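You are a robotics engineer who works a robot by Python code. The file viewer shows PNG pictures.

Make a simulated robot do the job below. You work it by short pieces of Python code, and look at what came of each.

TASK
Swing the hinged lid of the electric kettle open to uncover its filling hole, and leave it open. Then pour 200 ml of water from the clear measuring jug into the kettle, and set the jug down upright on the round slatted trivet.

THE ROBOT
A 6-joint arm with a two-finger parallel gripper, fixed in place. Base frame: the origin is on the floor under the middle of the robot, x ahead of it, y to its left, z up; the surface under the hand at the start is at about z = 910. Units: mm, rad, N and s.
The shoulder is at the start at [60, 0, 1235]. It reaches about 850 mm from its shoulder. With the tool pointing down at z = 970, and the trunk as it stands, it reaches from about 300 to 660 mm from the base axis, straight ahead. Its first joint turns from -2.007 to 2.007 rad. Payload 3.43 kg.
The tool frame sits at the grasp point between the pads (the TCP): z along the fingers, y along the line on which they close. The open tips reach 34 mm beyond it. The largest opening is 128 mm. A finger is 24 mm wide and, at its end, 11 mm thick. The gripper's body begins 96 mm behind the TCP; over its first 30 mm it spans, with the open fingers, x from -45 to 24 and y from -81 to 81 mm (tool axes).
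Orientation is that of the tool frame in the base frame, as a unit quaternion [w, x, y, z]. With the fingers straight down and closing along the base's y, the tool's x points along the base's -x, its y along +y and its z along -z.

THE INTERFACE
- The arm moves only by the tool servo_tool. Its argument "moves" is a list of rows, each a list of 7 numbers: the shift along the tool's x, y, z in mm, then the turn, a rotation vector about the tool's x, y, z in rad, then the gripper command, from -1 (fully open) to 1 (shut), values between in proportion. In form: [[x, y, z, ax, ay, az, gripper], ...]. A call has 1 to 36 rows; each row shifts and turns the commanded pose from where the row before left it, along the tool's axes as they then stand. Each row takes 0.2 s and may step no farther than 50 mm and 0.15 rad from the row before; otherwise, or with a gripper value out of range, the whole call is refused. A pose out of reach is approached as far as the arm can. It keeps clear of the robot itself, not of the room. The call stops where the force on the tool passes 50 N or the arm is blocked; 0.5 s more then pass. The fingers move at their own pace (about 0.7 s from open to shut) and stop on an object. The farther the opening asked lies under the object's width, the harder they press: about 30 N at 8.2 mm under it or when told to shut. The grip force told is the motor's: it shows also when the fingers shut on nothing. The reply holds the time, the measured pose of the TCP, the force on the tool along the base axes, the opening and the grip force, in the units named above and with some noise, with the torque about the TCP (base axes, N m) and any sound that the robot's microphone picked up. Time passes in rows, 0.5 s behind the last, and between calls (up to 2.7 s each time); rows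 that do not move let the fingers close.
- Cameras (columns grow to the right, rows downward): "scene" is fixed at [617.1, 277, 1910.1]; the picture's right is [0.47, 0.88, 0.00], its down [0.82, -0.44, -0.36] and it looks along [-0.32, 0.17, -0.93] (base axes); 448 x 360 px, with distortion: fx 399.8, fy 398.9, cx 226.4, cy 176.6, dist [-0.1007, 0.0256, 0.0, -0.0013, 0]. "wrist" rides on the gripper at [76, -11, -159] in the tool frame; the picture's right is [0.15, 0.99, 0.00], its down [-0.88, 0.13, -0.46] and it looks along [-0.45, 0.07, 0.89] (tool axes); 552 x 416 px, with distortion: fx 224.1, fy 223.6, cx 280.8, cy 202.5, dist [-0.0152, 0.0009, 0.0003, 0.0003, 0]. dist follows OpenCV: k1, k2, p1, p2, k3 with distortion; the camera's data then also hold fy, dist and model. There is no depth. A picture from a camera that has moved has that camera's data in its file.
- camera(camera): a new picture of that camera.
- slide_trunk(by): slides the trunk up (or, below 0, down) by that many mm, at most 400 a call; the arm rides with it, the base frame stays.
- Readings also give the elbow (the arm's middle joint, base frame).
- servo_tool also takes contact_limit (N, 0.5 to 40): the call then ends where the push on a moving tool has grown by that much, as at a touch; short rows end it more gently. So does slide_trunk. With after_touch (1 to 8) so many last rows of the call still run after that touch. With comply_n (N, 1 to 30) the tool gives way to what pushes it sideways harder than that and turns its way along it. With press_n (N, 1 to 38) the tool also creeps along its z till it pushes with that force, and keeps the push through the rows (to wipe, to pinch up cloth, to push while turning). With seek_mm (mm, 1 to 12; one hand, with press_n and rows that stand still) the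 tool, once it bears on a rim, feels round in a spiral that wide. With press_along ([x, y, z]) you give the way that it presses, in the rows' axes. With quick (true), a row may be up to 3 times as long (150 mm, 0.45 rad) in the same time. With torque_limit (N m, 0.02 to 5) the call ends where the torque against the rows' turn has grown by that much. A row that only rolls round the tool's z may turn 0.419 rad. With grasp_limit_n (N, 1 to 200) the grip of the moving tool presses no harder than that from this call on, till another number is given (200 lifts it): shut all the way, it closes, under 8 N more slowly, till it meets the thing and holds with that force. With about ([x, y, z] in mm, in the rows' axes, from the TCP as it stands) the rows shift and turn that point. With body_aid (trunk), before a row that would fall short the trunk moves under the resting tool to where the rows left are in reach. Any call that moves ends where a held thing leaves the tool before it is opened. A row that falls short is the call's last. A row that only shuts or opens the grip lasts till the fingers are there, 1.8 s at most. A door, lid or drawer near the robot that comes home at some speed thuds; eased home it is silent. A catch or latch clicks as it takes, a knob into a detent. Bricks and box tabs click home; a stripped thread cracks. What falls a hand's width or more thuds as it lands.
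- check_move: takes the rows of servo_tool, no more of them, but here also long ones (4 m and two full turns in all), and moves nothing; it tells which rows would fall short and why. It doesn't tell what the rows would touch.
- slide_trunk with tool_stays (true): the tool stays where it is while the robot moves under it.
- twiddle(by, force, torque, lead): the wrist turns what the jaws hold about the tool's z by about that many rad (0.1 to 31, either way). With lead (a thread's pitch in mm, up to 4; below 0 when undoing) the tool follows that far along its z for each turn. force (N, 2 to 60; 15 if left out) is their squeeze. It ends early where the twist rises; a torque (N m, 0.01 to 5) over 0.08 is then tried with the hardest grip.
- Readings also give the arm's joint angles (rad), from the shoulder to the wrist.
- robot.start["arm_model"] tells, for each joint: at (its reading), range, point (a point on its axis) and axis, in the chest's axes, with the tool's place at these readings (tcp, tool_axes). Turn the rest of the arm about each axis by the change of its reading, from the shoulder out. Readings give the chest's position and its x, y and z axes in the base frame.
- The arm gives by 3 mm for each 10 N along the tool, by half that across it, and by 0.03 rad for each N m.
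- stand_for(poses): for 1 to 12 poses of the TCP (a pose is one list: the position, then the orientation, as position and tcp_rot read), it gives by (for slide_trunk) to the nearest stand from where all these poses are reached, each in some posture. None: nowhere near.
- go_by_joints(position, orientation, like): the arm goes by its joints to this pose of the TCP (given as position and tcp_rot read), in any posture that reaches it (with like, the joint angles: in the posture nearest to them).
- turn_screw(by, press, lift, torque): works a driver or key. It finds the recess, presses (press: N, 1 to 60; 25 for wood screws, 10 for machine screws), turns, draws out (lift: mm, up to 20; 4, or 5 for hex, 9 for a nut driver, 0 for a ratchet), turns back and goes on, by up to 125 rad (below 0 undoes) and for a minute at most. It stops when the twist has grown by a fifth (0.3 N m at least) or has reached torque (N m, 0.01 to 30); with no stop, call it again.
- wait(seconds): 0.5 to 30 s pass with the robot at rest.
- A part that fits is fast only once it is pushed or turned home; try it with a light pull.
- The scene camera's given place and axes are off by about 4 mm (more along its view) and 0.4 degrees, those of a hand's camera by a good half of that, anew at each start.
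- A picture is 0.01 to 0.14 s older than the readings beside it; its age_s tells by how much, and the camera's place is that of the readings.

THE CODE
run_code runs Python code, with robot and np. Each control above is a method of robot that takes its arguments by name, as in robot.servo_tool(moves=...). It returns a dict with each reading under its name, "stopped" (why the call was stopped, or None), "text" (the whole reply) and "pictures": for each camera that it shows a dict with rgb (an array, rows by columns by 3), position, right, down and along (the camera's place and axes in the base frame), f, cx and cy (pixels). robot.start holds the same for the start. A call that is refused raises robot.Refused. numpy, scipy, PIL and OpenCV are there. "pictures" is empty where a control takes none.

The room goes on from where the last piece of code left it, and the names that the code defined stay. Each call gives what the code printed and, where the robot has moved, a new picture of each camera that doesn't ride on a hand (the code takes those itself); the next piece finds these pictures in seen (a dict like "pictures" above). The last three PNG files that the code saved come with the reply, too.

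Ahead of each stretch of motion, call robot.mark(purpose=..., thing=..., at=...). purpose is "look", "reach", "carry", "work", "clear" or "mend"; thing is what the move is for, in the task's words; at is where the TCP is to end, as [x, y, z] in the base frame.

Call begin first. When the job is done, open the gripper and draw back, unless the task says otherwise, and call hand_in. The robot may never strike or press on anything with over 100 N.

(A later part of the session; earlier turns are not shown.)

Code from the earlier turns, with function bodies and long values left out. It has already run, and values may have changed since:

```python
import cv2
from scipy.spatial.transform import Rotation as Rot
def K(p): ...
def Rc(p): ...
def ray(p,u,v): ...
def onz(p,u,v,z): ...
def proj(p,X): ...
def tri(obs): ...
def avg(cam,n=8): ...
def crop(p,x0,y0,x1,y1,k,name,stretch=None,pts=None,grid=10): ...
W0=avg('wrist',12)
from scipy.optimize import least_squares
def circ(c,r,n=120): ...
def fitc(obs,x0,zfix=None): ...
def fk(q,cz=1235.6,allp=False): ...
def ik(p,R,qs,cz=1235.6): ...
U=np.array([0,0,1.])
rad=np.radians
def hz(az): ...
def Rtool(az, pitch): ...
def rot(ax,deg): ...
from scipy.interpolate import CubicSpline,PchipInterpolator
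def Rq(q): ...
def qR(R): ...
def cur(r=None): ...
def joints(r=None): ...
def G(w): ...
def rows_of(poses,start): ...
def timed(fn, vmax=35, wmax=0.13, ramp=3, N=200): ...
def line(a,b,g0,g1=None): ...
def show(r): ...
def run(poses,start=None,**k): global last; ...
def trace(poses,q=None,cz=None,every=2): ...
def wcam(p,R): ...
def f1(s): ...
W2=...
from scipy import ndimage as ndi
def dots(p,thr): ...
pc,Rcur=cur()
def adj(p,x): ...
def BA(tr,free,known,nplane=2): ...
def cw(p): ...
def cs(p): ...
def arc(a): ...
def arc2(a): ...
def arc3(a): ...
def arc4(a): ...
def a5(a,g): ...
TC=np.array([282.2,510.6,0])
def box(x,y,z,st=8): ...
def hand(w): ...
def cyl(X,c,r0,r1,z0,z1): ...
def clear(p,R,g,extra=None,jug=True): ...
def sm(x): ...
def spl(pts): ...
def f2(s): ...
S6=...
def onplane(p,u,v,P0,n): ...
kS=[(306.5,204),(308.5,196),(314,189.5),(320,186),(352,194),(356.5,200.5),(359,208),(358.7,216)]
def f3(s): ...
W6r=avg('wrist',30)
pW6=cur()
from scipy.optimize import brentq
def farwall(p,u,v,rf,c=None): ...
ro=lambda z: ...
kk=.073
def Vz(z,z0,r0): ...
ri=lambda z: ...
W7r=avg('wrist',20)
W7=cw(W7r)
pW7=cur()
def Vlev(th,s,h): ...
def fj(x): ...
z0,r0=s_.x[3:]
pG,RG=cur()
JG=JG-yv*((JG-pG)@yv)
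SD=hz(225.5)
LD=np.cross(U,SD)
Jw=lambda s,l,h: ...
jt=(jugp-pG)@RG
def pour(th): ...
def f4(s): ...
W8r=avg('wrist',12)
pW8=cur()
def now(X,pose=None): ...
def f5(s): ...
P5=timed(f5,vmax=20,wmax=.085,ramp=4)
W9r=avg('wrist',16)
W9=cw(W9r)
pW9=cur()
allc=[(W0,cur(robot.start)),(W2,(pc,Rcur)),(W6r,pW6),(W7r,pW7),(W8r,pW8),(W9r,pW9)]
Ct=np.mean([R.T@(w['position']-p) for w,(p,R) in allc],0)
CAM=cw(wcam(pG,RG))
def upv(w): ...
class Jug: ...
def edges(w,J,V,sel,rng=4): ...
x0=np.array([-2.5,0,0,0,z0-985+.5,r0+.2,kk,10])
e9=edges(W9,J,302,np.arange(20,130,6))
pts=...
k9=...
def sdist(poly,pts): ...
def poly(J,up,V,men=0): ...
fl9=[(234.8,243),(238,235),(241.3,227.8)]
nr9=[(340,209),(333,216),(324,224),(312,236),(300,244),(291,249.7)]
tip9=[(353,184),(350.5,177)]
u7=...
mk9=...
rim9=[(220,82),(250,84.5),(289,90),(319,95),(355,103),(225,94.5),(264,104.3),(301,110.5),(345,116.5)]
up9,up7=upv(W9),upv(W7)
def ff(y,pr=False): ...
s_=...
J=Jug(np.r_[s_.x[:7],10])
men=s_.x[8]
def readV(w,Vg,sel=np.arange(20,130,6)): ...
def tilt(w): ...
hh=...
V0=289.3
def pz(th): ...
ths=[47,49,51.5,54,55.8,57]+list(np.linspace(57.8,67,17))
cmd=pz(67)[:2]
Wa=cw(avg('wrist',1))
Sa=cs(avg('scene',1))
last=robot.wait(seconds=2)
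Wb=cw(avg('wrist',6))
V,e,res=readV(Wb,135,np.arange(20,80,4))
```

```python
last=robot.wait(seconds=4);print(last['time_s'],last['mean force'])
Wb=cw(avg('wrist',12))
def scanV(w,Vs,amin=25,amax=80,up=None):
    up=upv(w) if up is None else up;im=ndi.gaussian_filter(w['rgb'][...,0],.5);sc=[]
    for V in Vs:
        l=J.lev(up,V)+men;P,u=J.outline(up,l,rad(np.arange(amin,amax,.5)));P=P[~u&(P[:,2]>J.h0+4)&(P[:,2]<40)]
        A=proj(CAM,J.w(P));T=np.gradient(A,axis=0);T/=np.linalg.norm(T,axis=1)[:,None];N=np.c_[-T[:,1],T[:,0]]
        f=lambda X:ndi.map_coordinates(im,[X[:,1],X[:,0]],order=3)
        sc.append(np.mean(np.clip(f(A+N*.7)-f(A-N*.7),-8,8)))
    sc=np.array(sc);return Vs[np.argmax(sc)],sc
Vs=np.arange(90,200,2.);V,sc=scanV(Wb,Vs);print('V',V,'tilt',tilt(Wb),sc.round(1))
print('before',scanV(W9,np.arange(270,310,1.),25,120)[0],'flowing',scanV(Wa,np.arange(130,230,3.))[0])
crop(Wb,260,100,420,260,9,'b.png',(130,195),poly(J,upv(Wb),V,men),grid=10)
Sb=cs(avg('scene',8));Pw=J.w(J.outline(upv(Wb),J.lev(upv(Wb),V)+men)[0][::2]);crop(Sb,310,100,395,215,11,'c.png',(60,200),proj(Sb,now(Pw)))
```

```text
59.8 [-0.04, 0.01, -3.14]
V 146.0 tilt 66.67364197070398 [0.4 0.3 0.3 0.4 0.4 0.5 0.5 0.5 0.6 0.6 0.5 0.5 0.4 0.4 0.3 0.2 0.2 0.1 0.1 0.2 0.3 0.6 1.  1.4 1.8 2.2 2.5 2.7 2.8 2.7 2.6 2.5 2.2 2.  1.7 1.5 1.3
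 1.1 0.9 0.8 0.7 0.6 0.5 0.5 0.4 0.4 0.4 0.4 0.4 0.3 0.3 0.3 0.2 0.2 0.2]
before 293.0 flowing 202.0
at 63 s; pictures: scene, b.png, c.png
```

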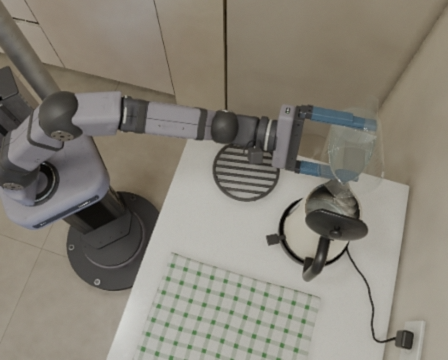

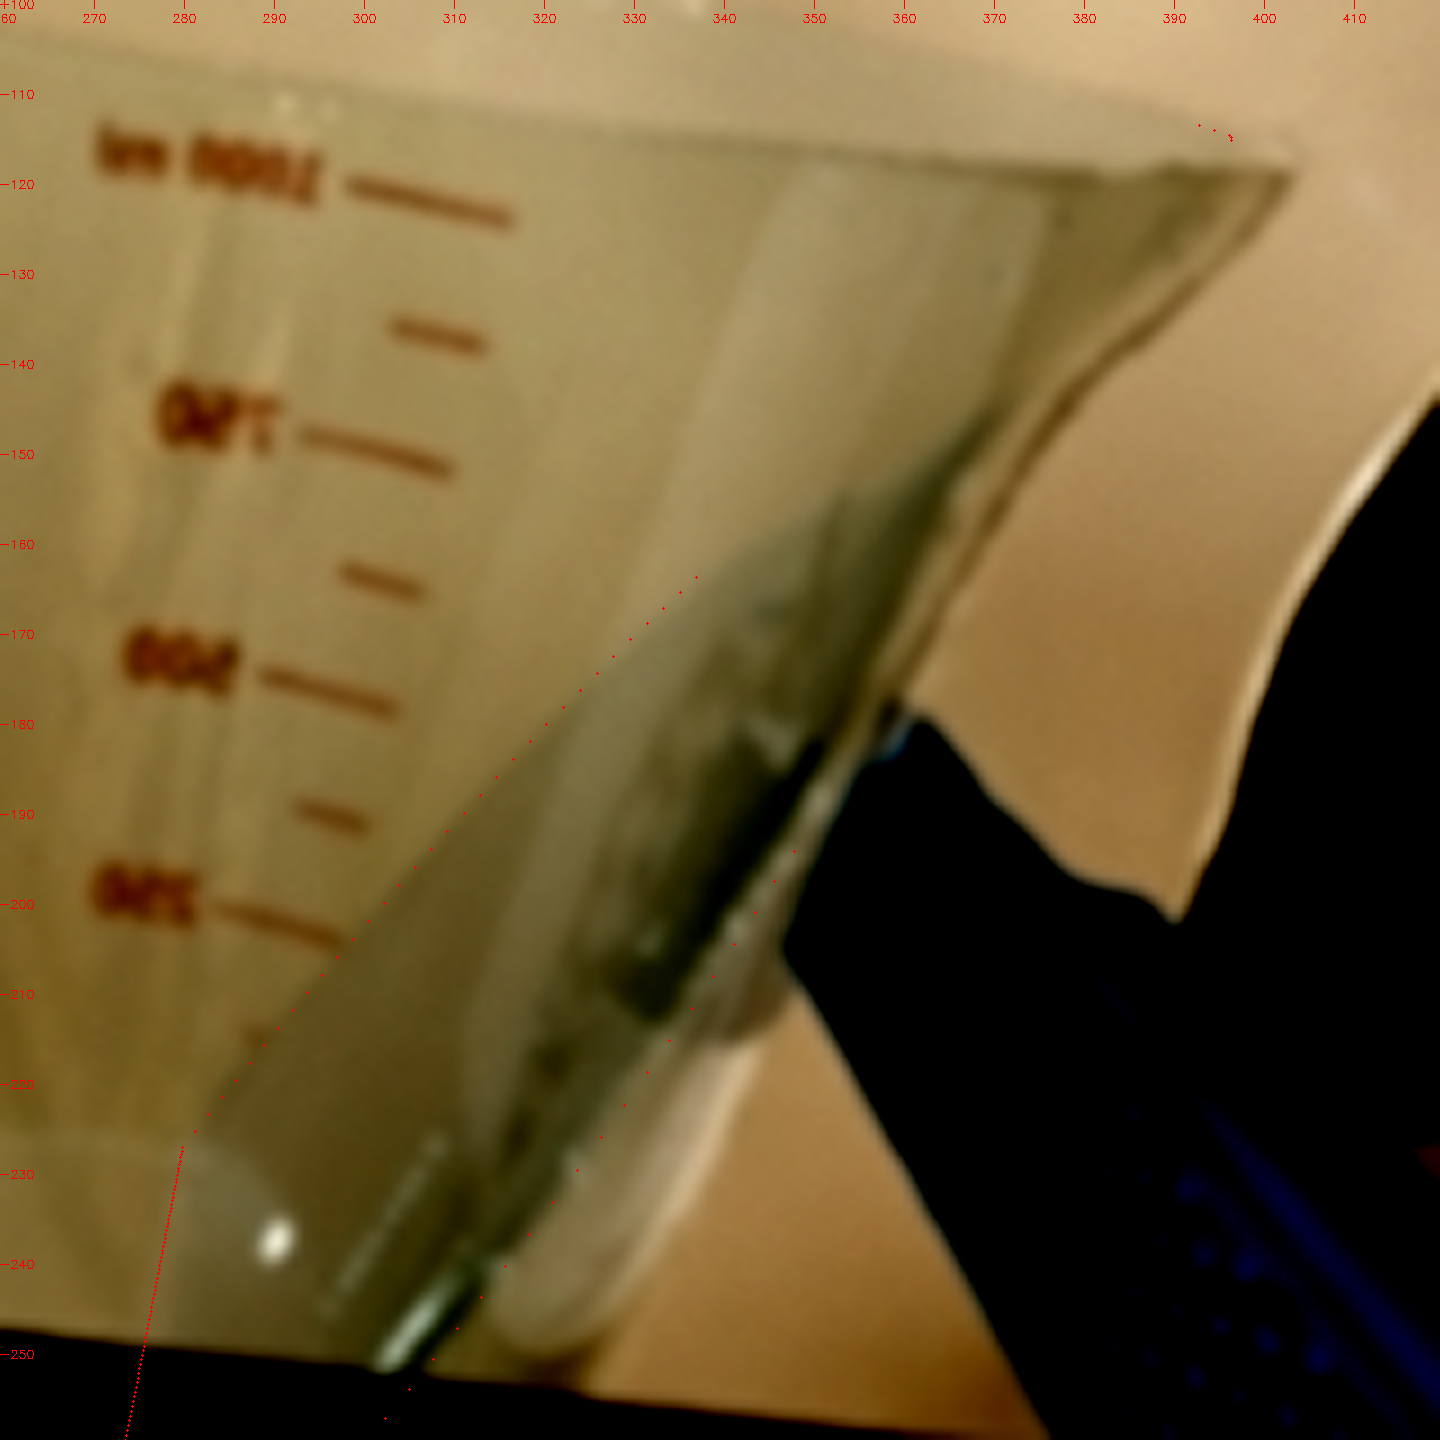

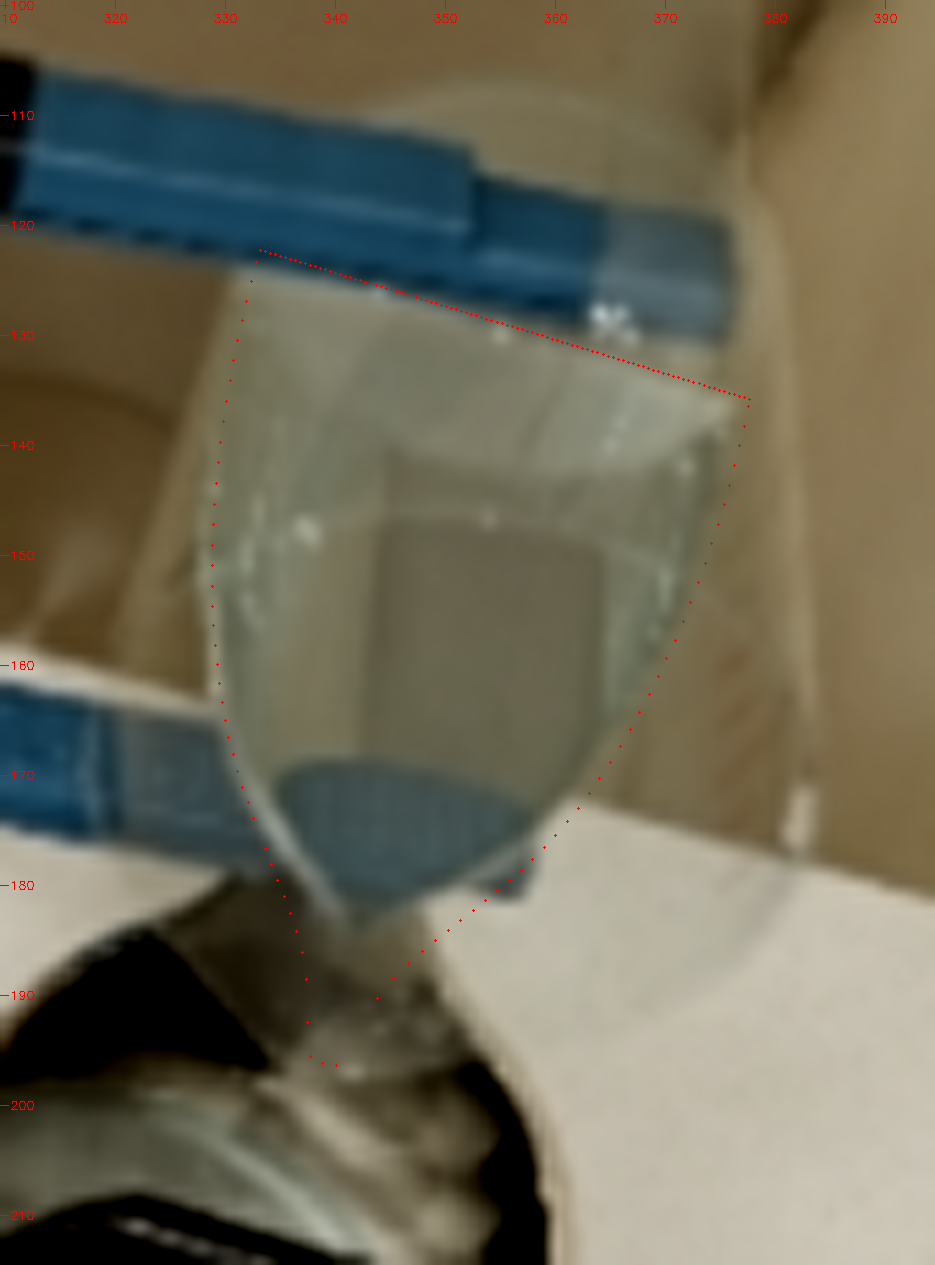

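```python
n0=J.R.T@upv(Wb);l0=J.lev(upv(Wb),146)
for hs in(40,50,70):
    P=J.wall(hs,np.array([0.]))[0];d=l0-P@n0
    print(hs,round(d,1),[(th,round(J.vol(u_,P@(J.R.T@u_)+d))) for th in(69,70,71,71.4,72,73) for u_ in[upv(cw(wcam(*pour(th-.33)[:2])))]])
run([pz(t) for t in np.linspace(67.5,71.4,7)],start=cmd);cmd=pz(71.4)[:2]
Wa=cw(avg('wrist',1));crop(Wa,190,50,552,330,4,'a.png',(20,220),grid=20)
last=robot.wait(seconds=3);print(last['time_s'],last['mean force'])
print('V',scanV(cw(avg('wrist',2)),np.arange(60,150,2.),20,70)[0])
last=robot.wait(seconds=4);print(last['time_s'],last['mean force'])
Wc=cw(avg('wrist',10));Vs=np.arange(60,140,1.);V,sc=scanV(Wc,Vs,20,70);print('V',V,'tilt',tilt(Wc),sc.round(1))
crop(Wc,260,100,420,260,9,'b.png',(130,200),poly(J,upv(Wc),V,men),grid=10)
Sb=cs(avg('scene',6));Pw=J.w(J.outline(upv(Wc),J.lev(upv(Wc),V)+men)[0][::2]);crop(Sb,310,100,395,215,11,'c.png',(60,200),proj(Sb,now(Pw)))
```

```text
40 2.3 [(69, 125), (70, 114), (71, 104), (71.4, 101), (72, 95), (73, 86)]
50 1.0 [(69, 121), (70, 110), (71, 98), (71.4, 94), (72, 88), (73, 77)]
70 0.2 [(69, 115), (70, 101), (71, 87), (71.4, 82), (72, 74), (73, 62)]
time_s: 67.3
position: [441.7, 635.6, 1212.8]
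tcp_rot: [-0.631, 0.666, -0.134, 0.374]
contact_force: [0.5, -0.1, -3.2]
torque: [-0.06, -0.01, -0.01]
width: 118.2
finger_force: 30.0
joint angles: [-1.129, 0.628, 0.0, 1.314, -2.541, 0.532, 0.681]
elbow: [146.9, 184.5, 1273.5]
joints allow a turn about the tool's z of: [2.269, -3.665]
chest position: [0.9, 0.5, 1050.9]
71.0 [0.08, 0.06, -2.7]
V 100.0
75.5 [0.03, -0.01, -2.76]
V 93.0 tilt 71.17394641959669 [0.9 0.9 1.  1.  1.  0.9 0.9 0.9 0.8 0.8 0.8 0.8 0.8 0.8 0.8 0.8 0.8 0.8 0.7 0.8 0.8 0.9 1.1 1.3 1.6 1.8 2.  2.3 2.4 2.6 2.7 2.8 2.8 2.8 2.8 2.7 2.7
 2.6 2.5 2.4 2.2 2.1 2.  1.9 1.7 1.6 1.5 1.4 1.3 1.2 1.1 1.  0.9 0.8 0.7 0.7 0.6 0.5 0.4 0.4 0.4 0.3 0.3 0.3 0.3 0.3 0.3 0.3 0.3 0.3 0.2 0.2 0.2 0.2
 0.2 0.2 0.2 0.2 0.2 0.2]
at 78 s; pictures: scene, a.png, b.png, c.png
```

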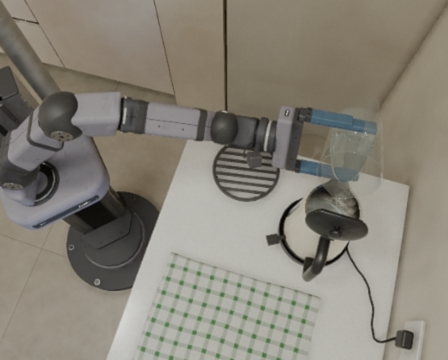

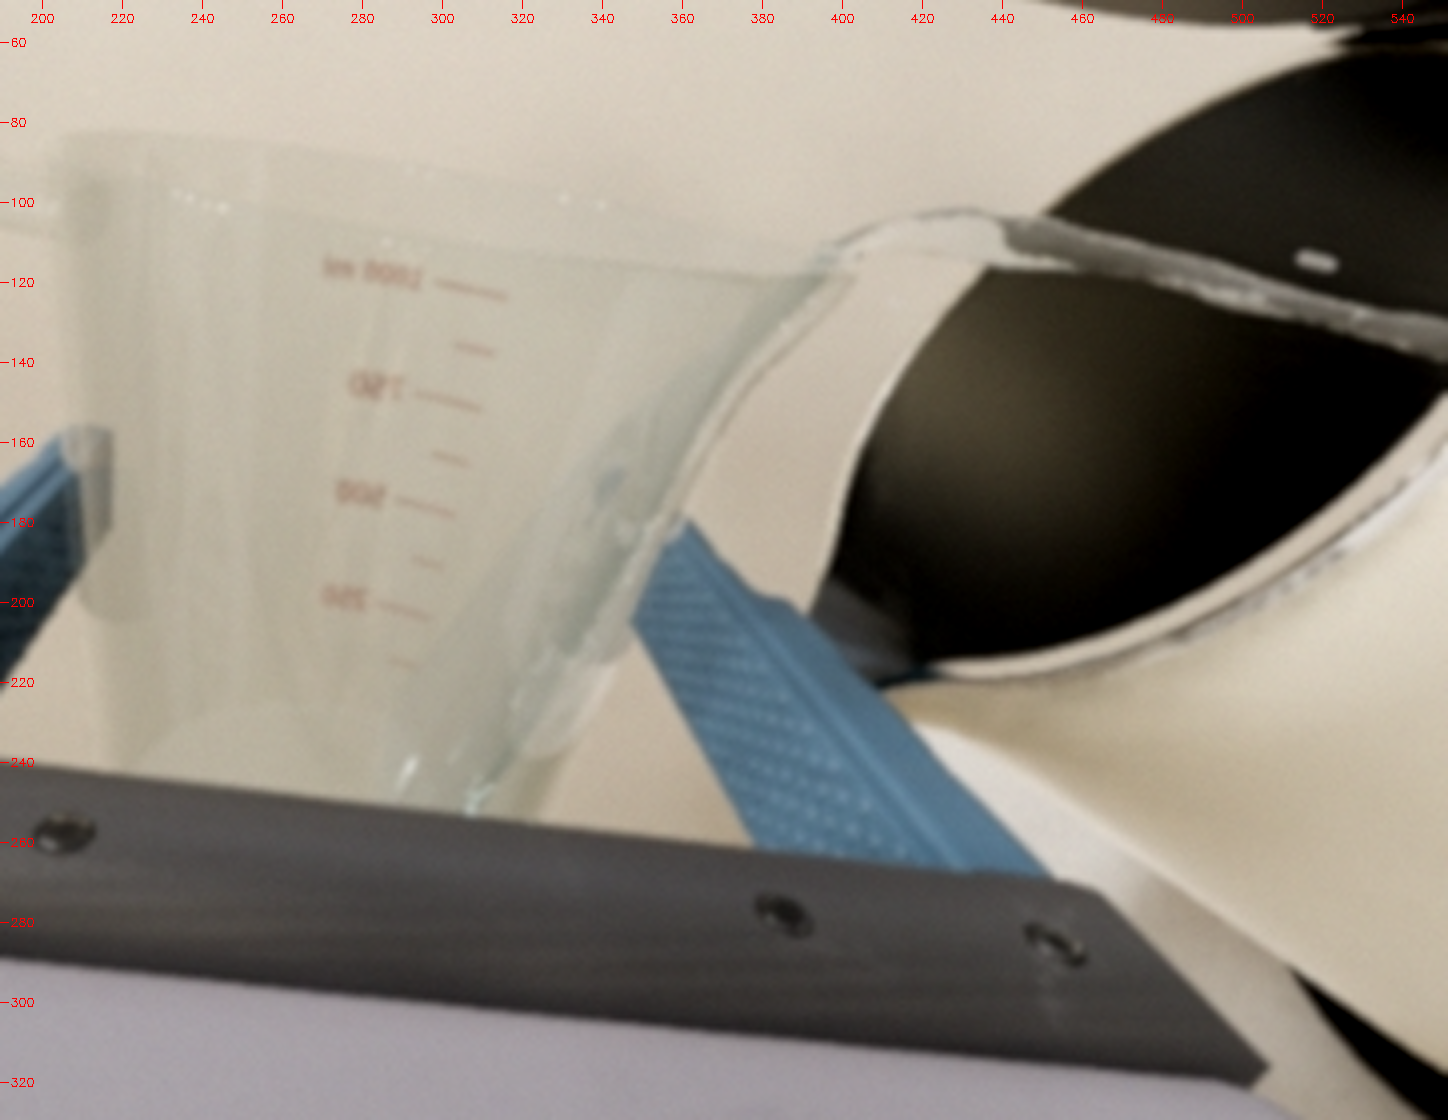

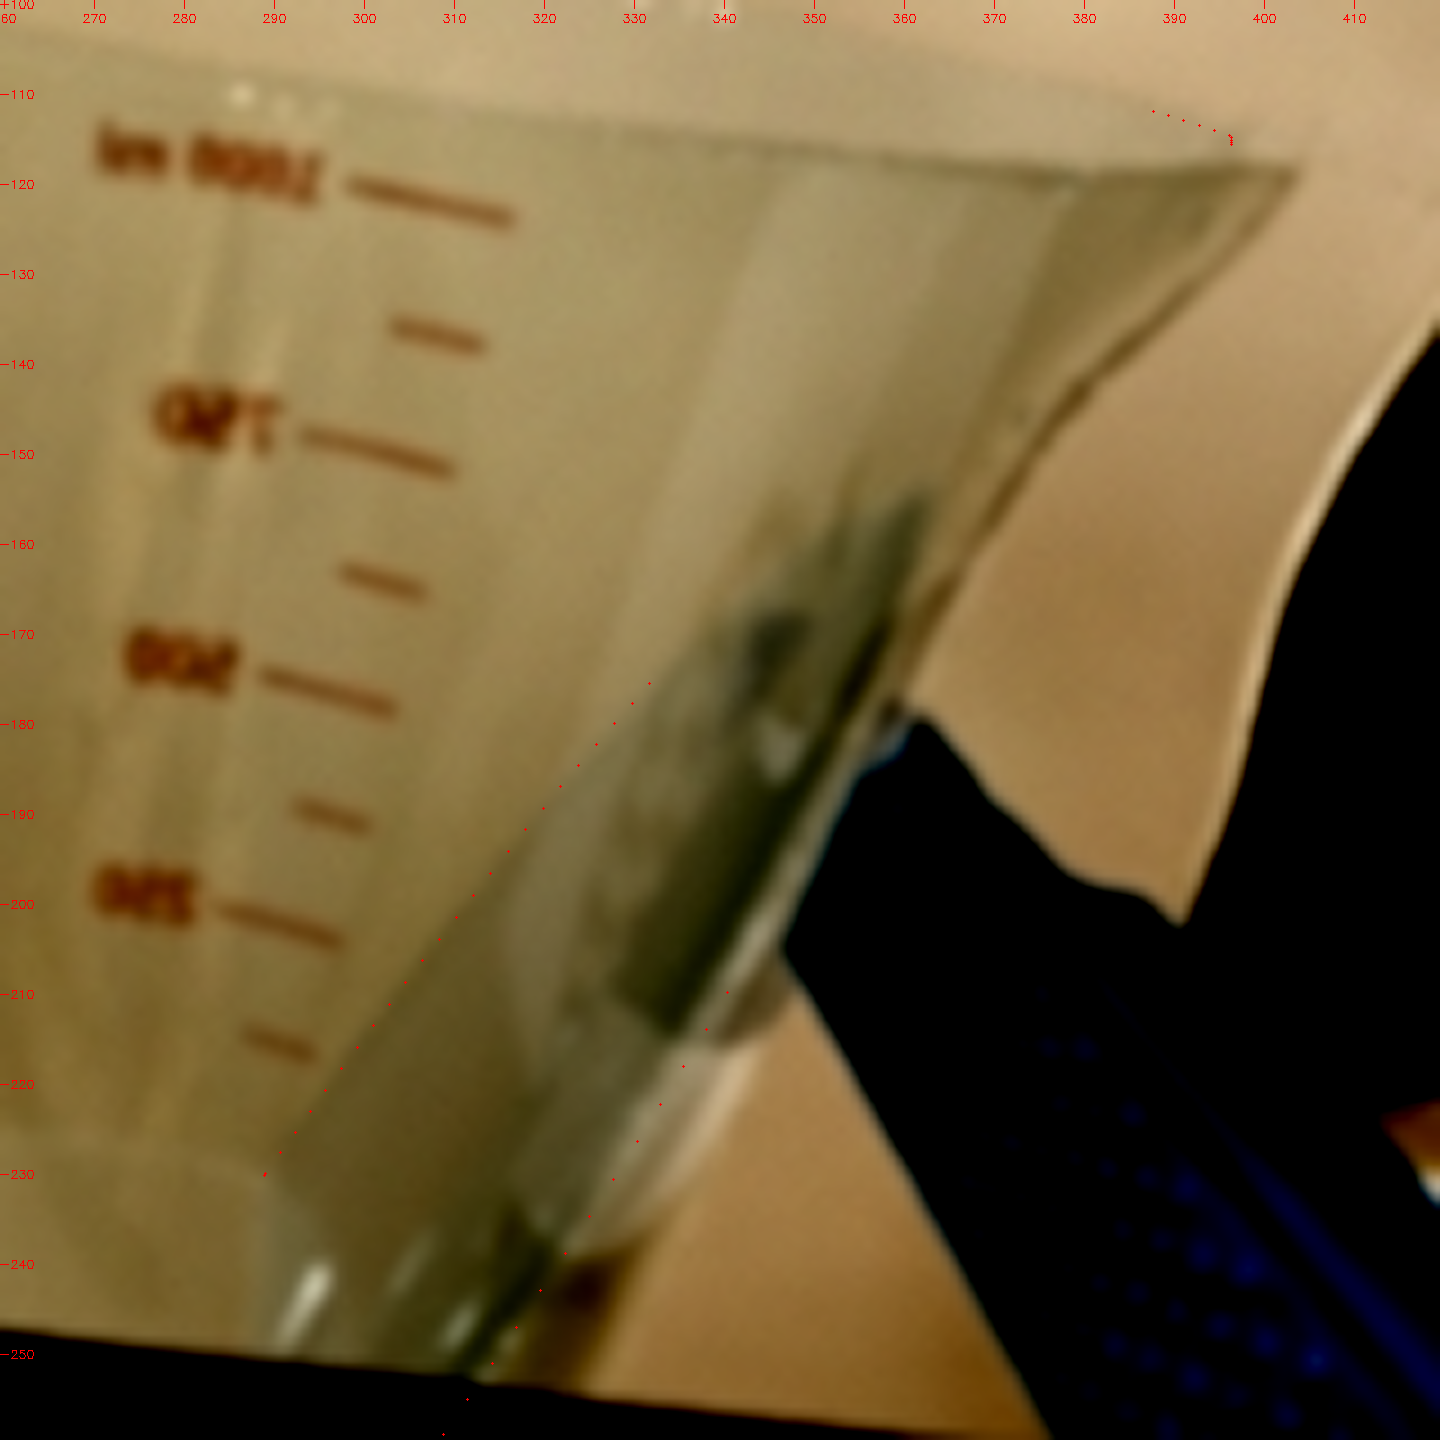

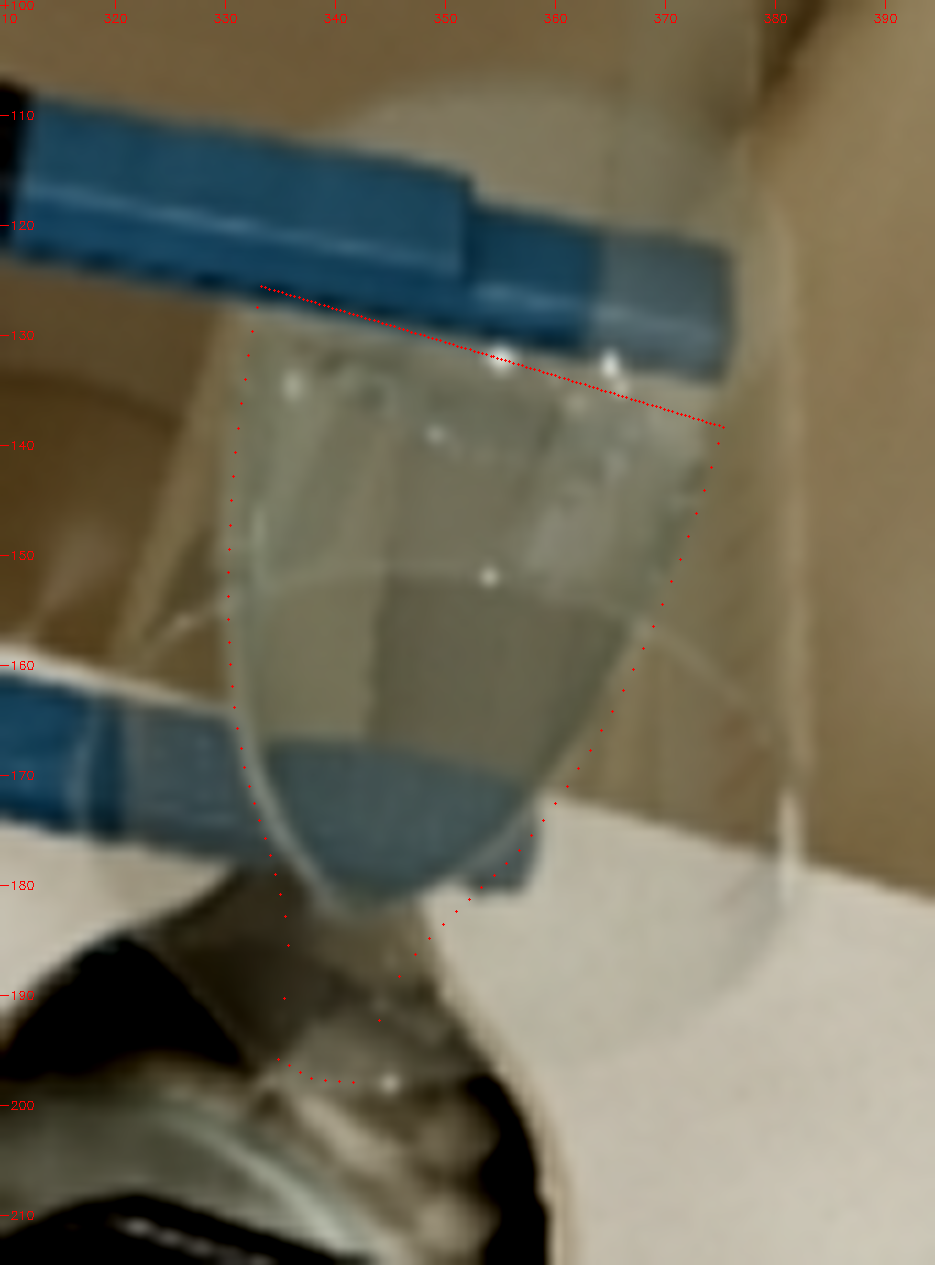

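```python
run([pz(t) for t in (71.9,72.5)],start=cmd);cmd=pz(72.5)[:2]
Wa=cw(avg('wrist',1));crop(Wa,190,50,552,330,4,'a.png',(20,220),grid=20)
last=robot.wait(seconds=3);print(last['time_s'],last['mean force'])
last=robot.wait(seconds=4);print(last['time_s'],last['mean force'])
Wd=cw(avg('wrist',8));Vs=np.arange(60,120,1.);V,sc=scanV(Wd,Vs,20,70);print('V',V,'tilt',tilt(Wd),sc.round(1))
crop(Wd,260,100,420,260,9,'b.png',(130,200),poly(J,upv(Wd),V,men),grid=10)
```

```text
time_s: 81.3
position: [442.2, 635.1, 1213.1]
tcp_rot: [-0.636, 0.664, -0.145, 0.365]
contact_force: [-0.2, 0.0, -3.1]
torque: [-0.04, -0.03, -0.01]
width: 118.1
finger_force: 29.5
joint angles: [-1.129, 0.627, 0.0, 1.314, -2.538, 0.531, 0.703]
elbow: [147.3, 183.0, 1270.4]
joints allow a turn about the tool's z of: [2.269, -3.665]
chest position: [0.9, 0.5, 1050.8]
85.0 [-0.05, 0.15, -2.51]
89.0 [0.18, -0.05, -2.51]
V 65.0 tilt 72.63078090051837 [1.8 2.  2.1 2.3 2.4 2.5 2.5 2.4 2.3 2.2 2.2 2.2 2.2 2.2 2.2 2.1 2.1 2.1 2.  1.9 1.7 1.6 1.4 1.3 1.2 1.  0.9 0.9 0.8 0.7 0.7 0.7 0.7 0.7 0.6 0.6 0.6
 0.6 0.6 0.6 0.6 0.6 0.6 0.6 0.6 0.6 0.6 0.6 0.6 0.6 0.5 0.5 0.5 0.4 0.4 0.4 0.4 0.3 0.3 0.3]
at 90 s; pictures: scene, a.png, b.png
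```

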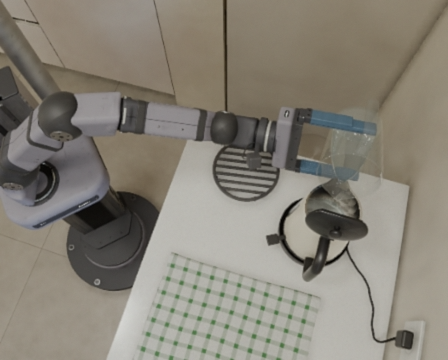

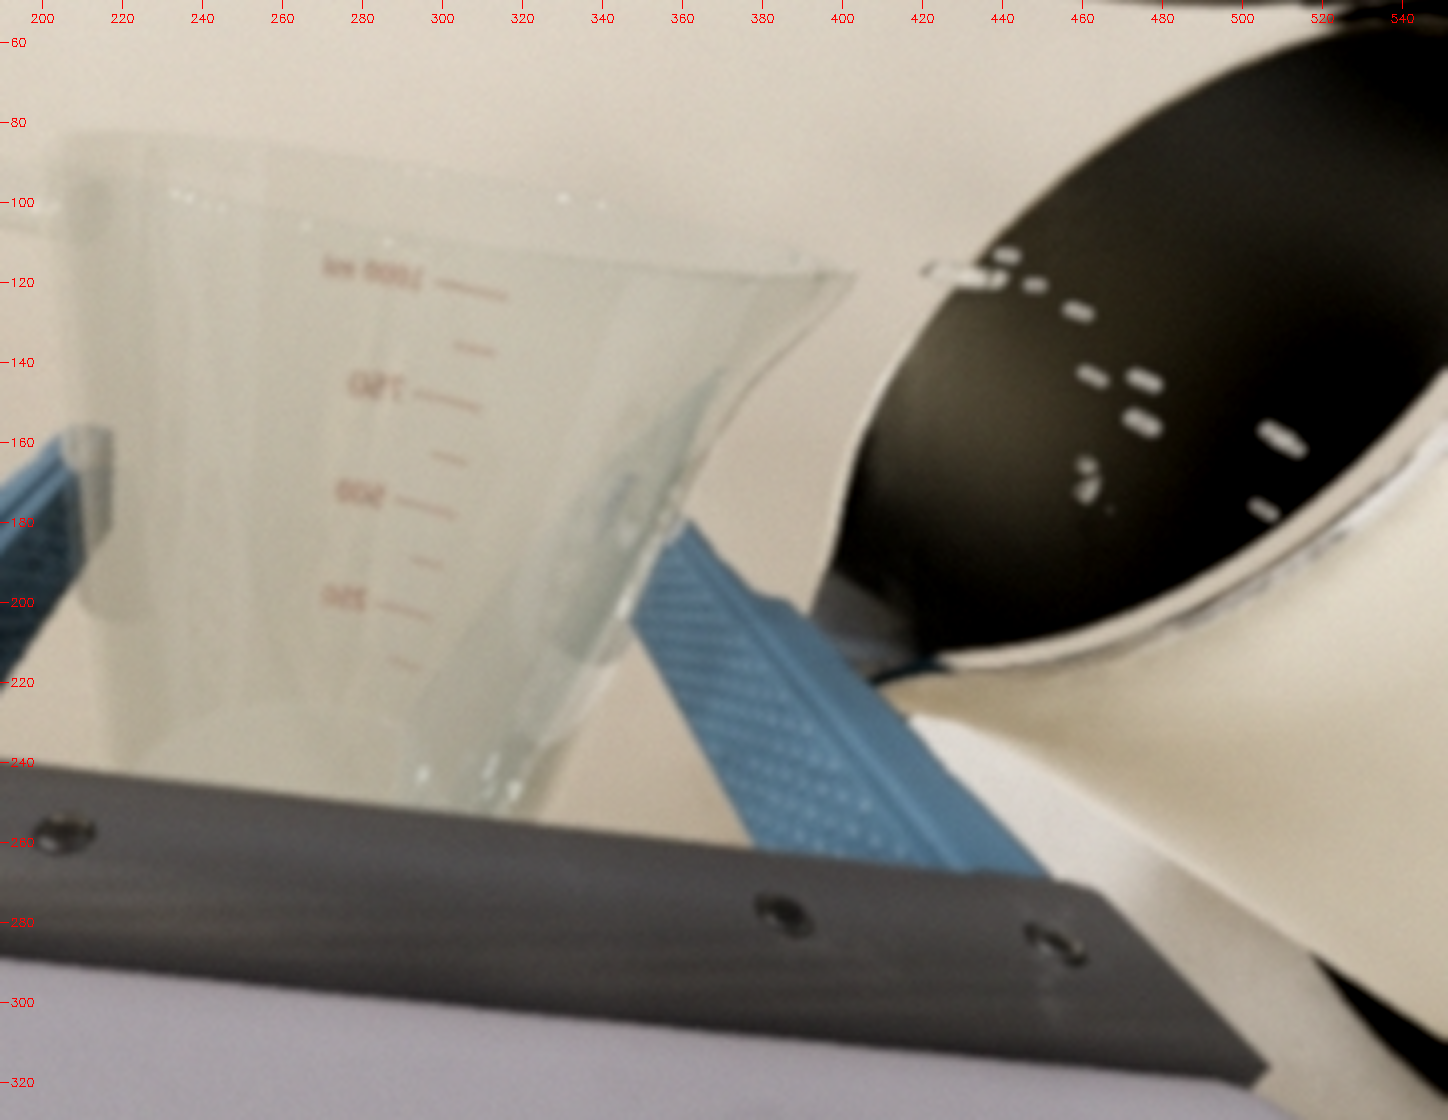

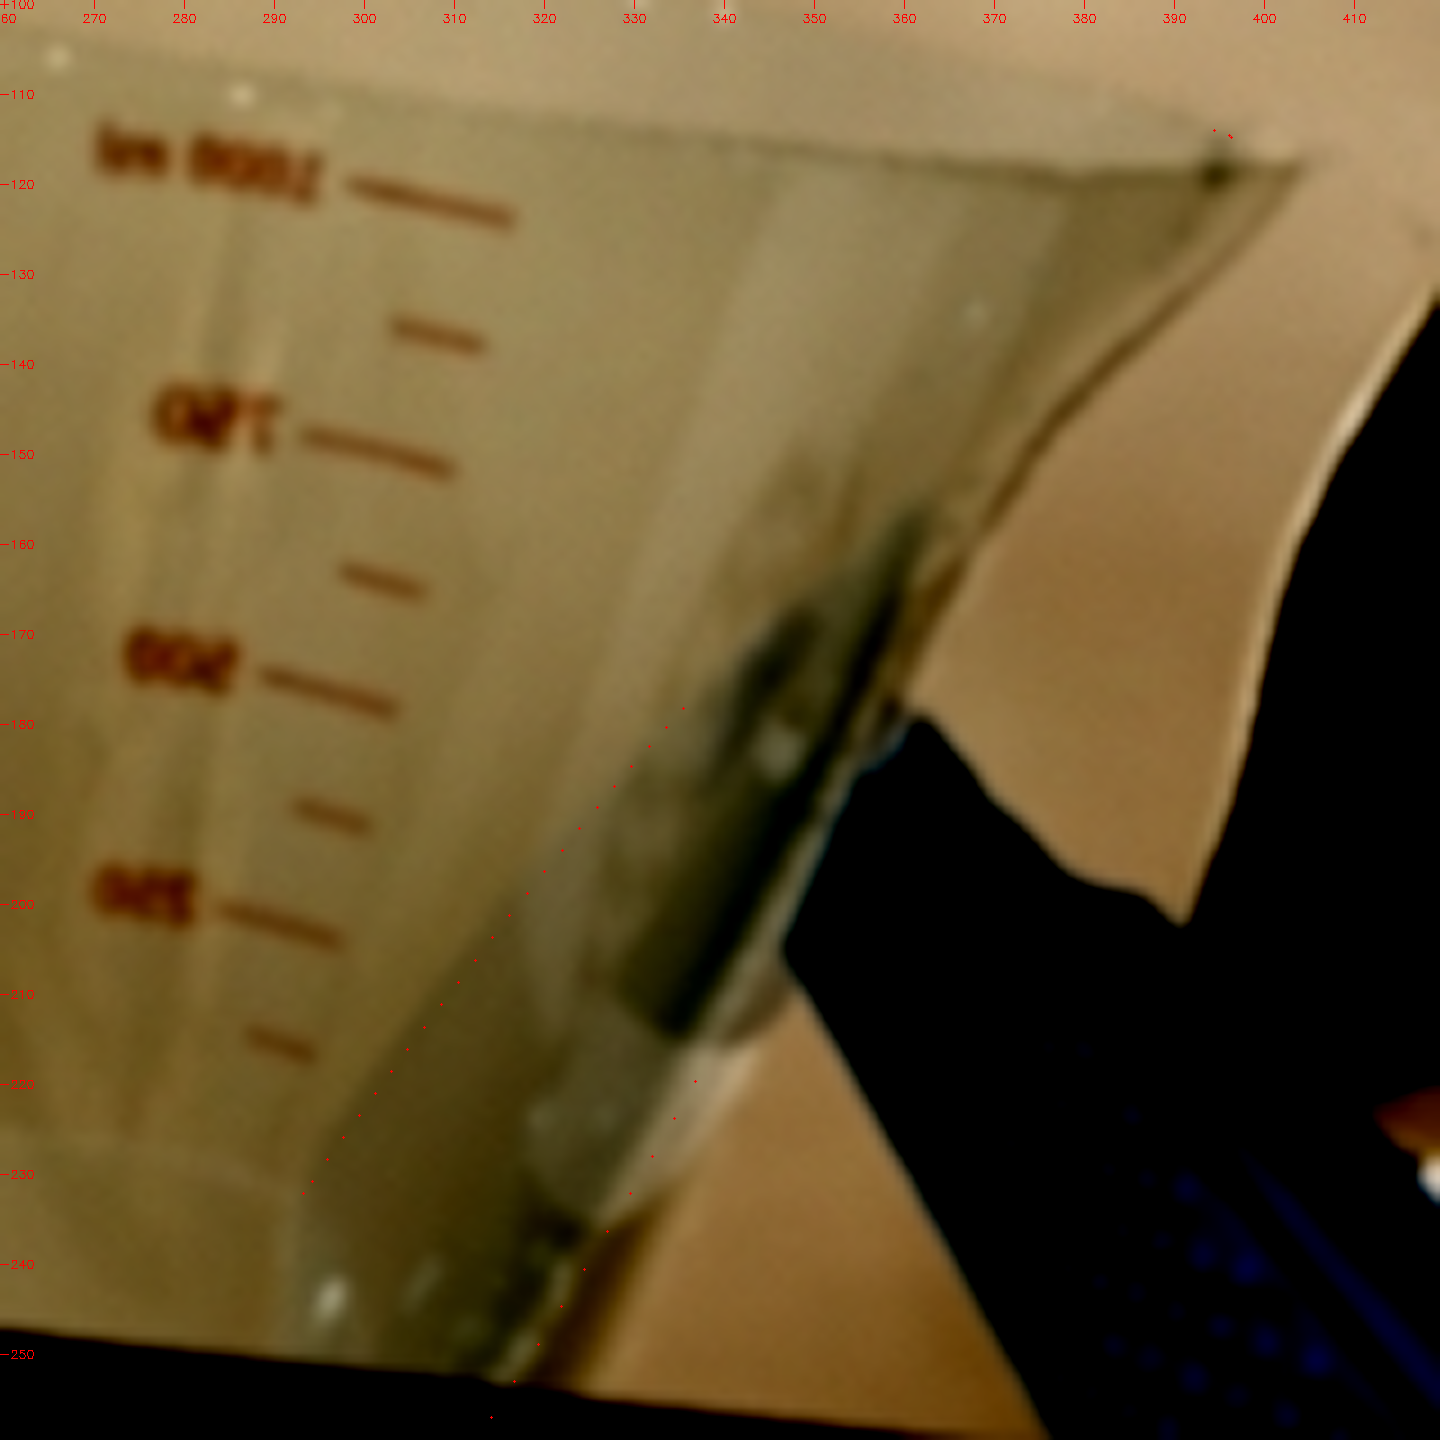

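```python
AZ=20;Qe=rot(U,AZ+39);Re=Qe@RG
basec=J.w(np.array([[0,0,-75.]]))[0];basec[2]=910
pe=TC+U*926+Qe@(pG-basec);print(pe)
pts_=[pz(72.5)[0],pz(60)[0],pz(46)[0],[385,645,1194],[322,570,1155],[283,517,1075],pe+U*14]
pts_=np.array(pts_,float);tt=np.array([0,.12,.24,.45,.68,.87,1]);sp=CubicSpline(tt,pts_,bc_type='natural')
ftilt=PchipInterpolator(tt,[72.5,60,46,20,2,0,0]);fyaw=PchipInterpolator(tt,[0,0,0,.12,.6,.95,1])
def f6(s):
    az=313+(225.5+AZ+39-313)*float(fyaw(s));return sp(s),rot(hz(az+90),float(ftilt(s)))@rot(U,az-225.5)@RG,1
P6=timed(f6,vmax=20,wmax=.085,ramp=3.5)
cl=[clear(x[0],x[1],G(118),jt,False) for x in P6];print(len(P6),[min(c.values()) for c in cl])
c=robot.check_move(moves=rows_of(P6,cmd))['text'];print(c)
robot.mark(purpose='carry',thing='clear measuring jug',at=pe.round().tolist())
if c.startswith('every') and min(min(c.values()) for c in cl)>=9:
    run(P6,start=cmd);cmd=P6[-1][:2]
else:
    run([pz(t) for t in (71,68,64,60,57,56)],start=cmd);cmd=pz(56)[:2]
We=cw(avg('wrist',8));crop(We,0,0,552,416,3,'a.png',grid=50)
crop(We,205,170,345,265,10,'b.png',(60,215),poly(J,upv(We),88,men),grid=5)
Se=cs(avg('scene',6));crop(Se,190,110,390,290,7,'c.png',(0,200),proj(Se,circ([*TC[:2],926],90)))
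print('tilt',tilt(We),'base',now(basec[None]))
```

```text
[ 275.66  503.48 1002.3 ]
28 [14, 13, 12, 11, 11, 11, 12, 15, 19, 24, 28, 28, 31, 35, 43, 51, 59, 68, 76, 84, 91, 96, 79, 60, 41, 26, 17, 13]
every row is in reach
time_s: 98.3
position: [275.4, 504.1, 1015.8]
tcp_rot: [-0.121, 0.715, 0.126, 0.677]
contact_force: [0.2, -0.2, -2.9]
torque: [-0.05, 0.02, 0.02]
width: 118.1
finger_force: 29.4
joint angles: [-1.616, 0.686, 0.0, 1.845, -1.794, 1.351, -0.59]
elbow: [47.3, 220.3, 1260.2]
joints allow a turn about the tool's z of: [3.491, -2.269]
chest position: [0.8, 0.4, 1050.8]
tilt 0.2537914923716684 base [[282.04 511.34 939.52]]
at 98 s; pictures: scene, a.png, b.png, c.png
```

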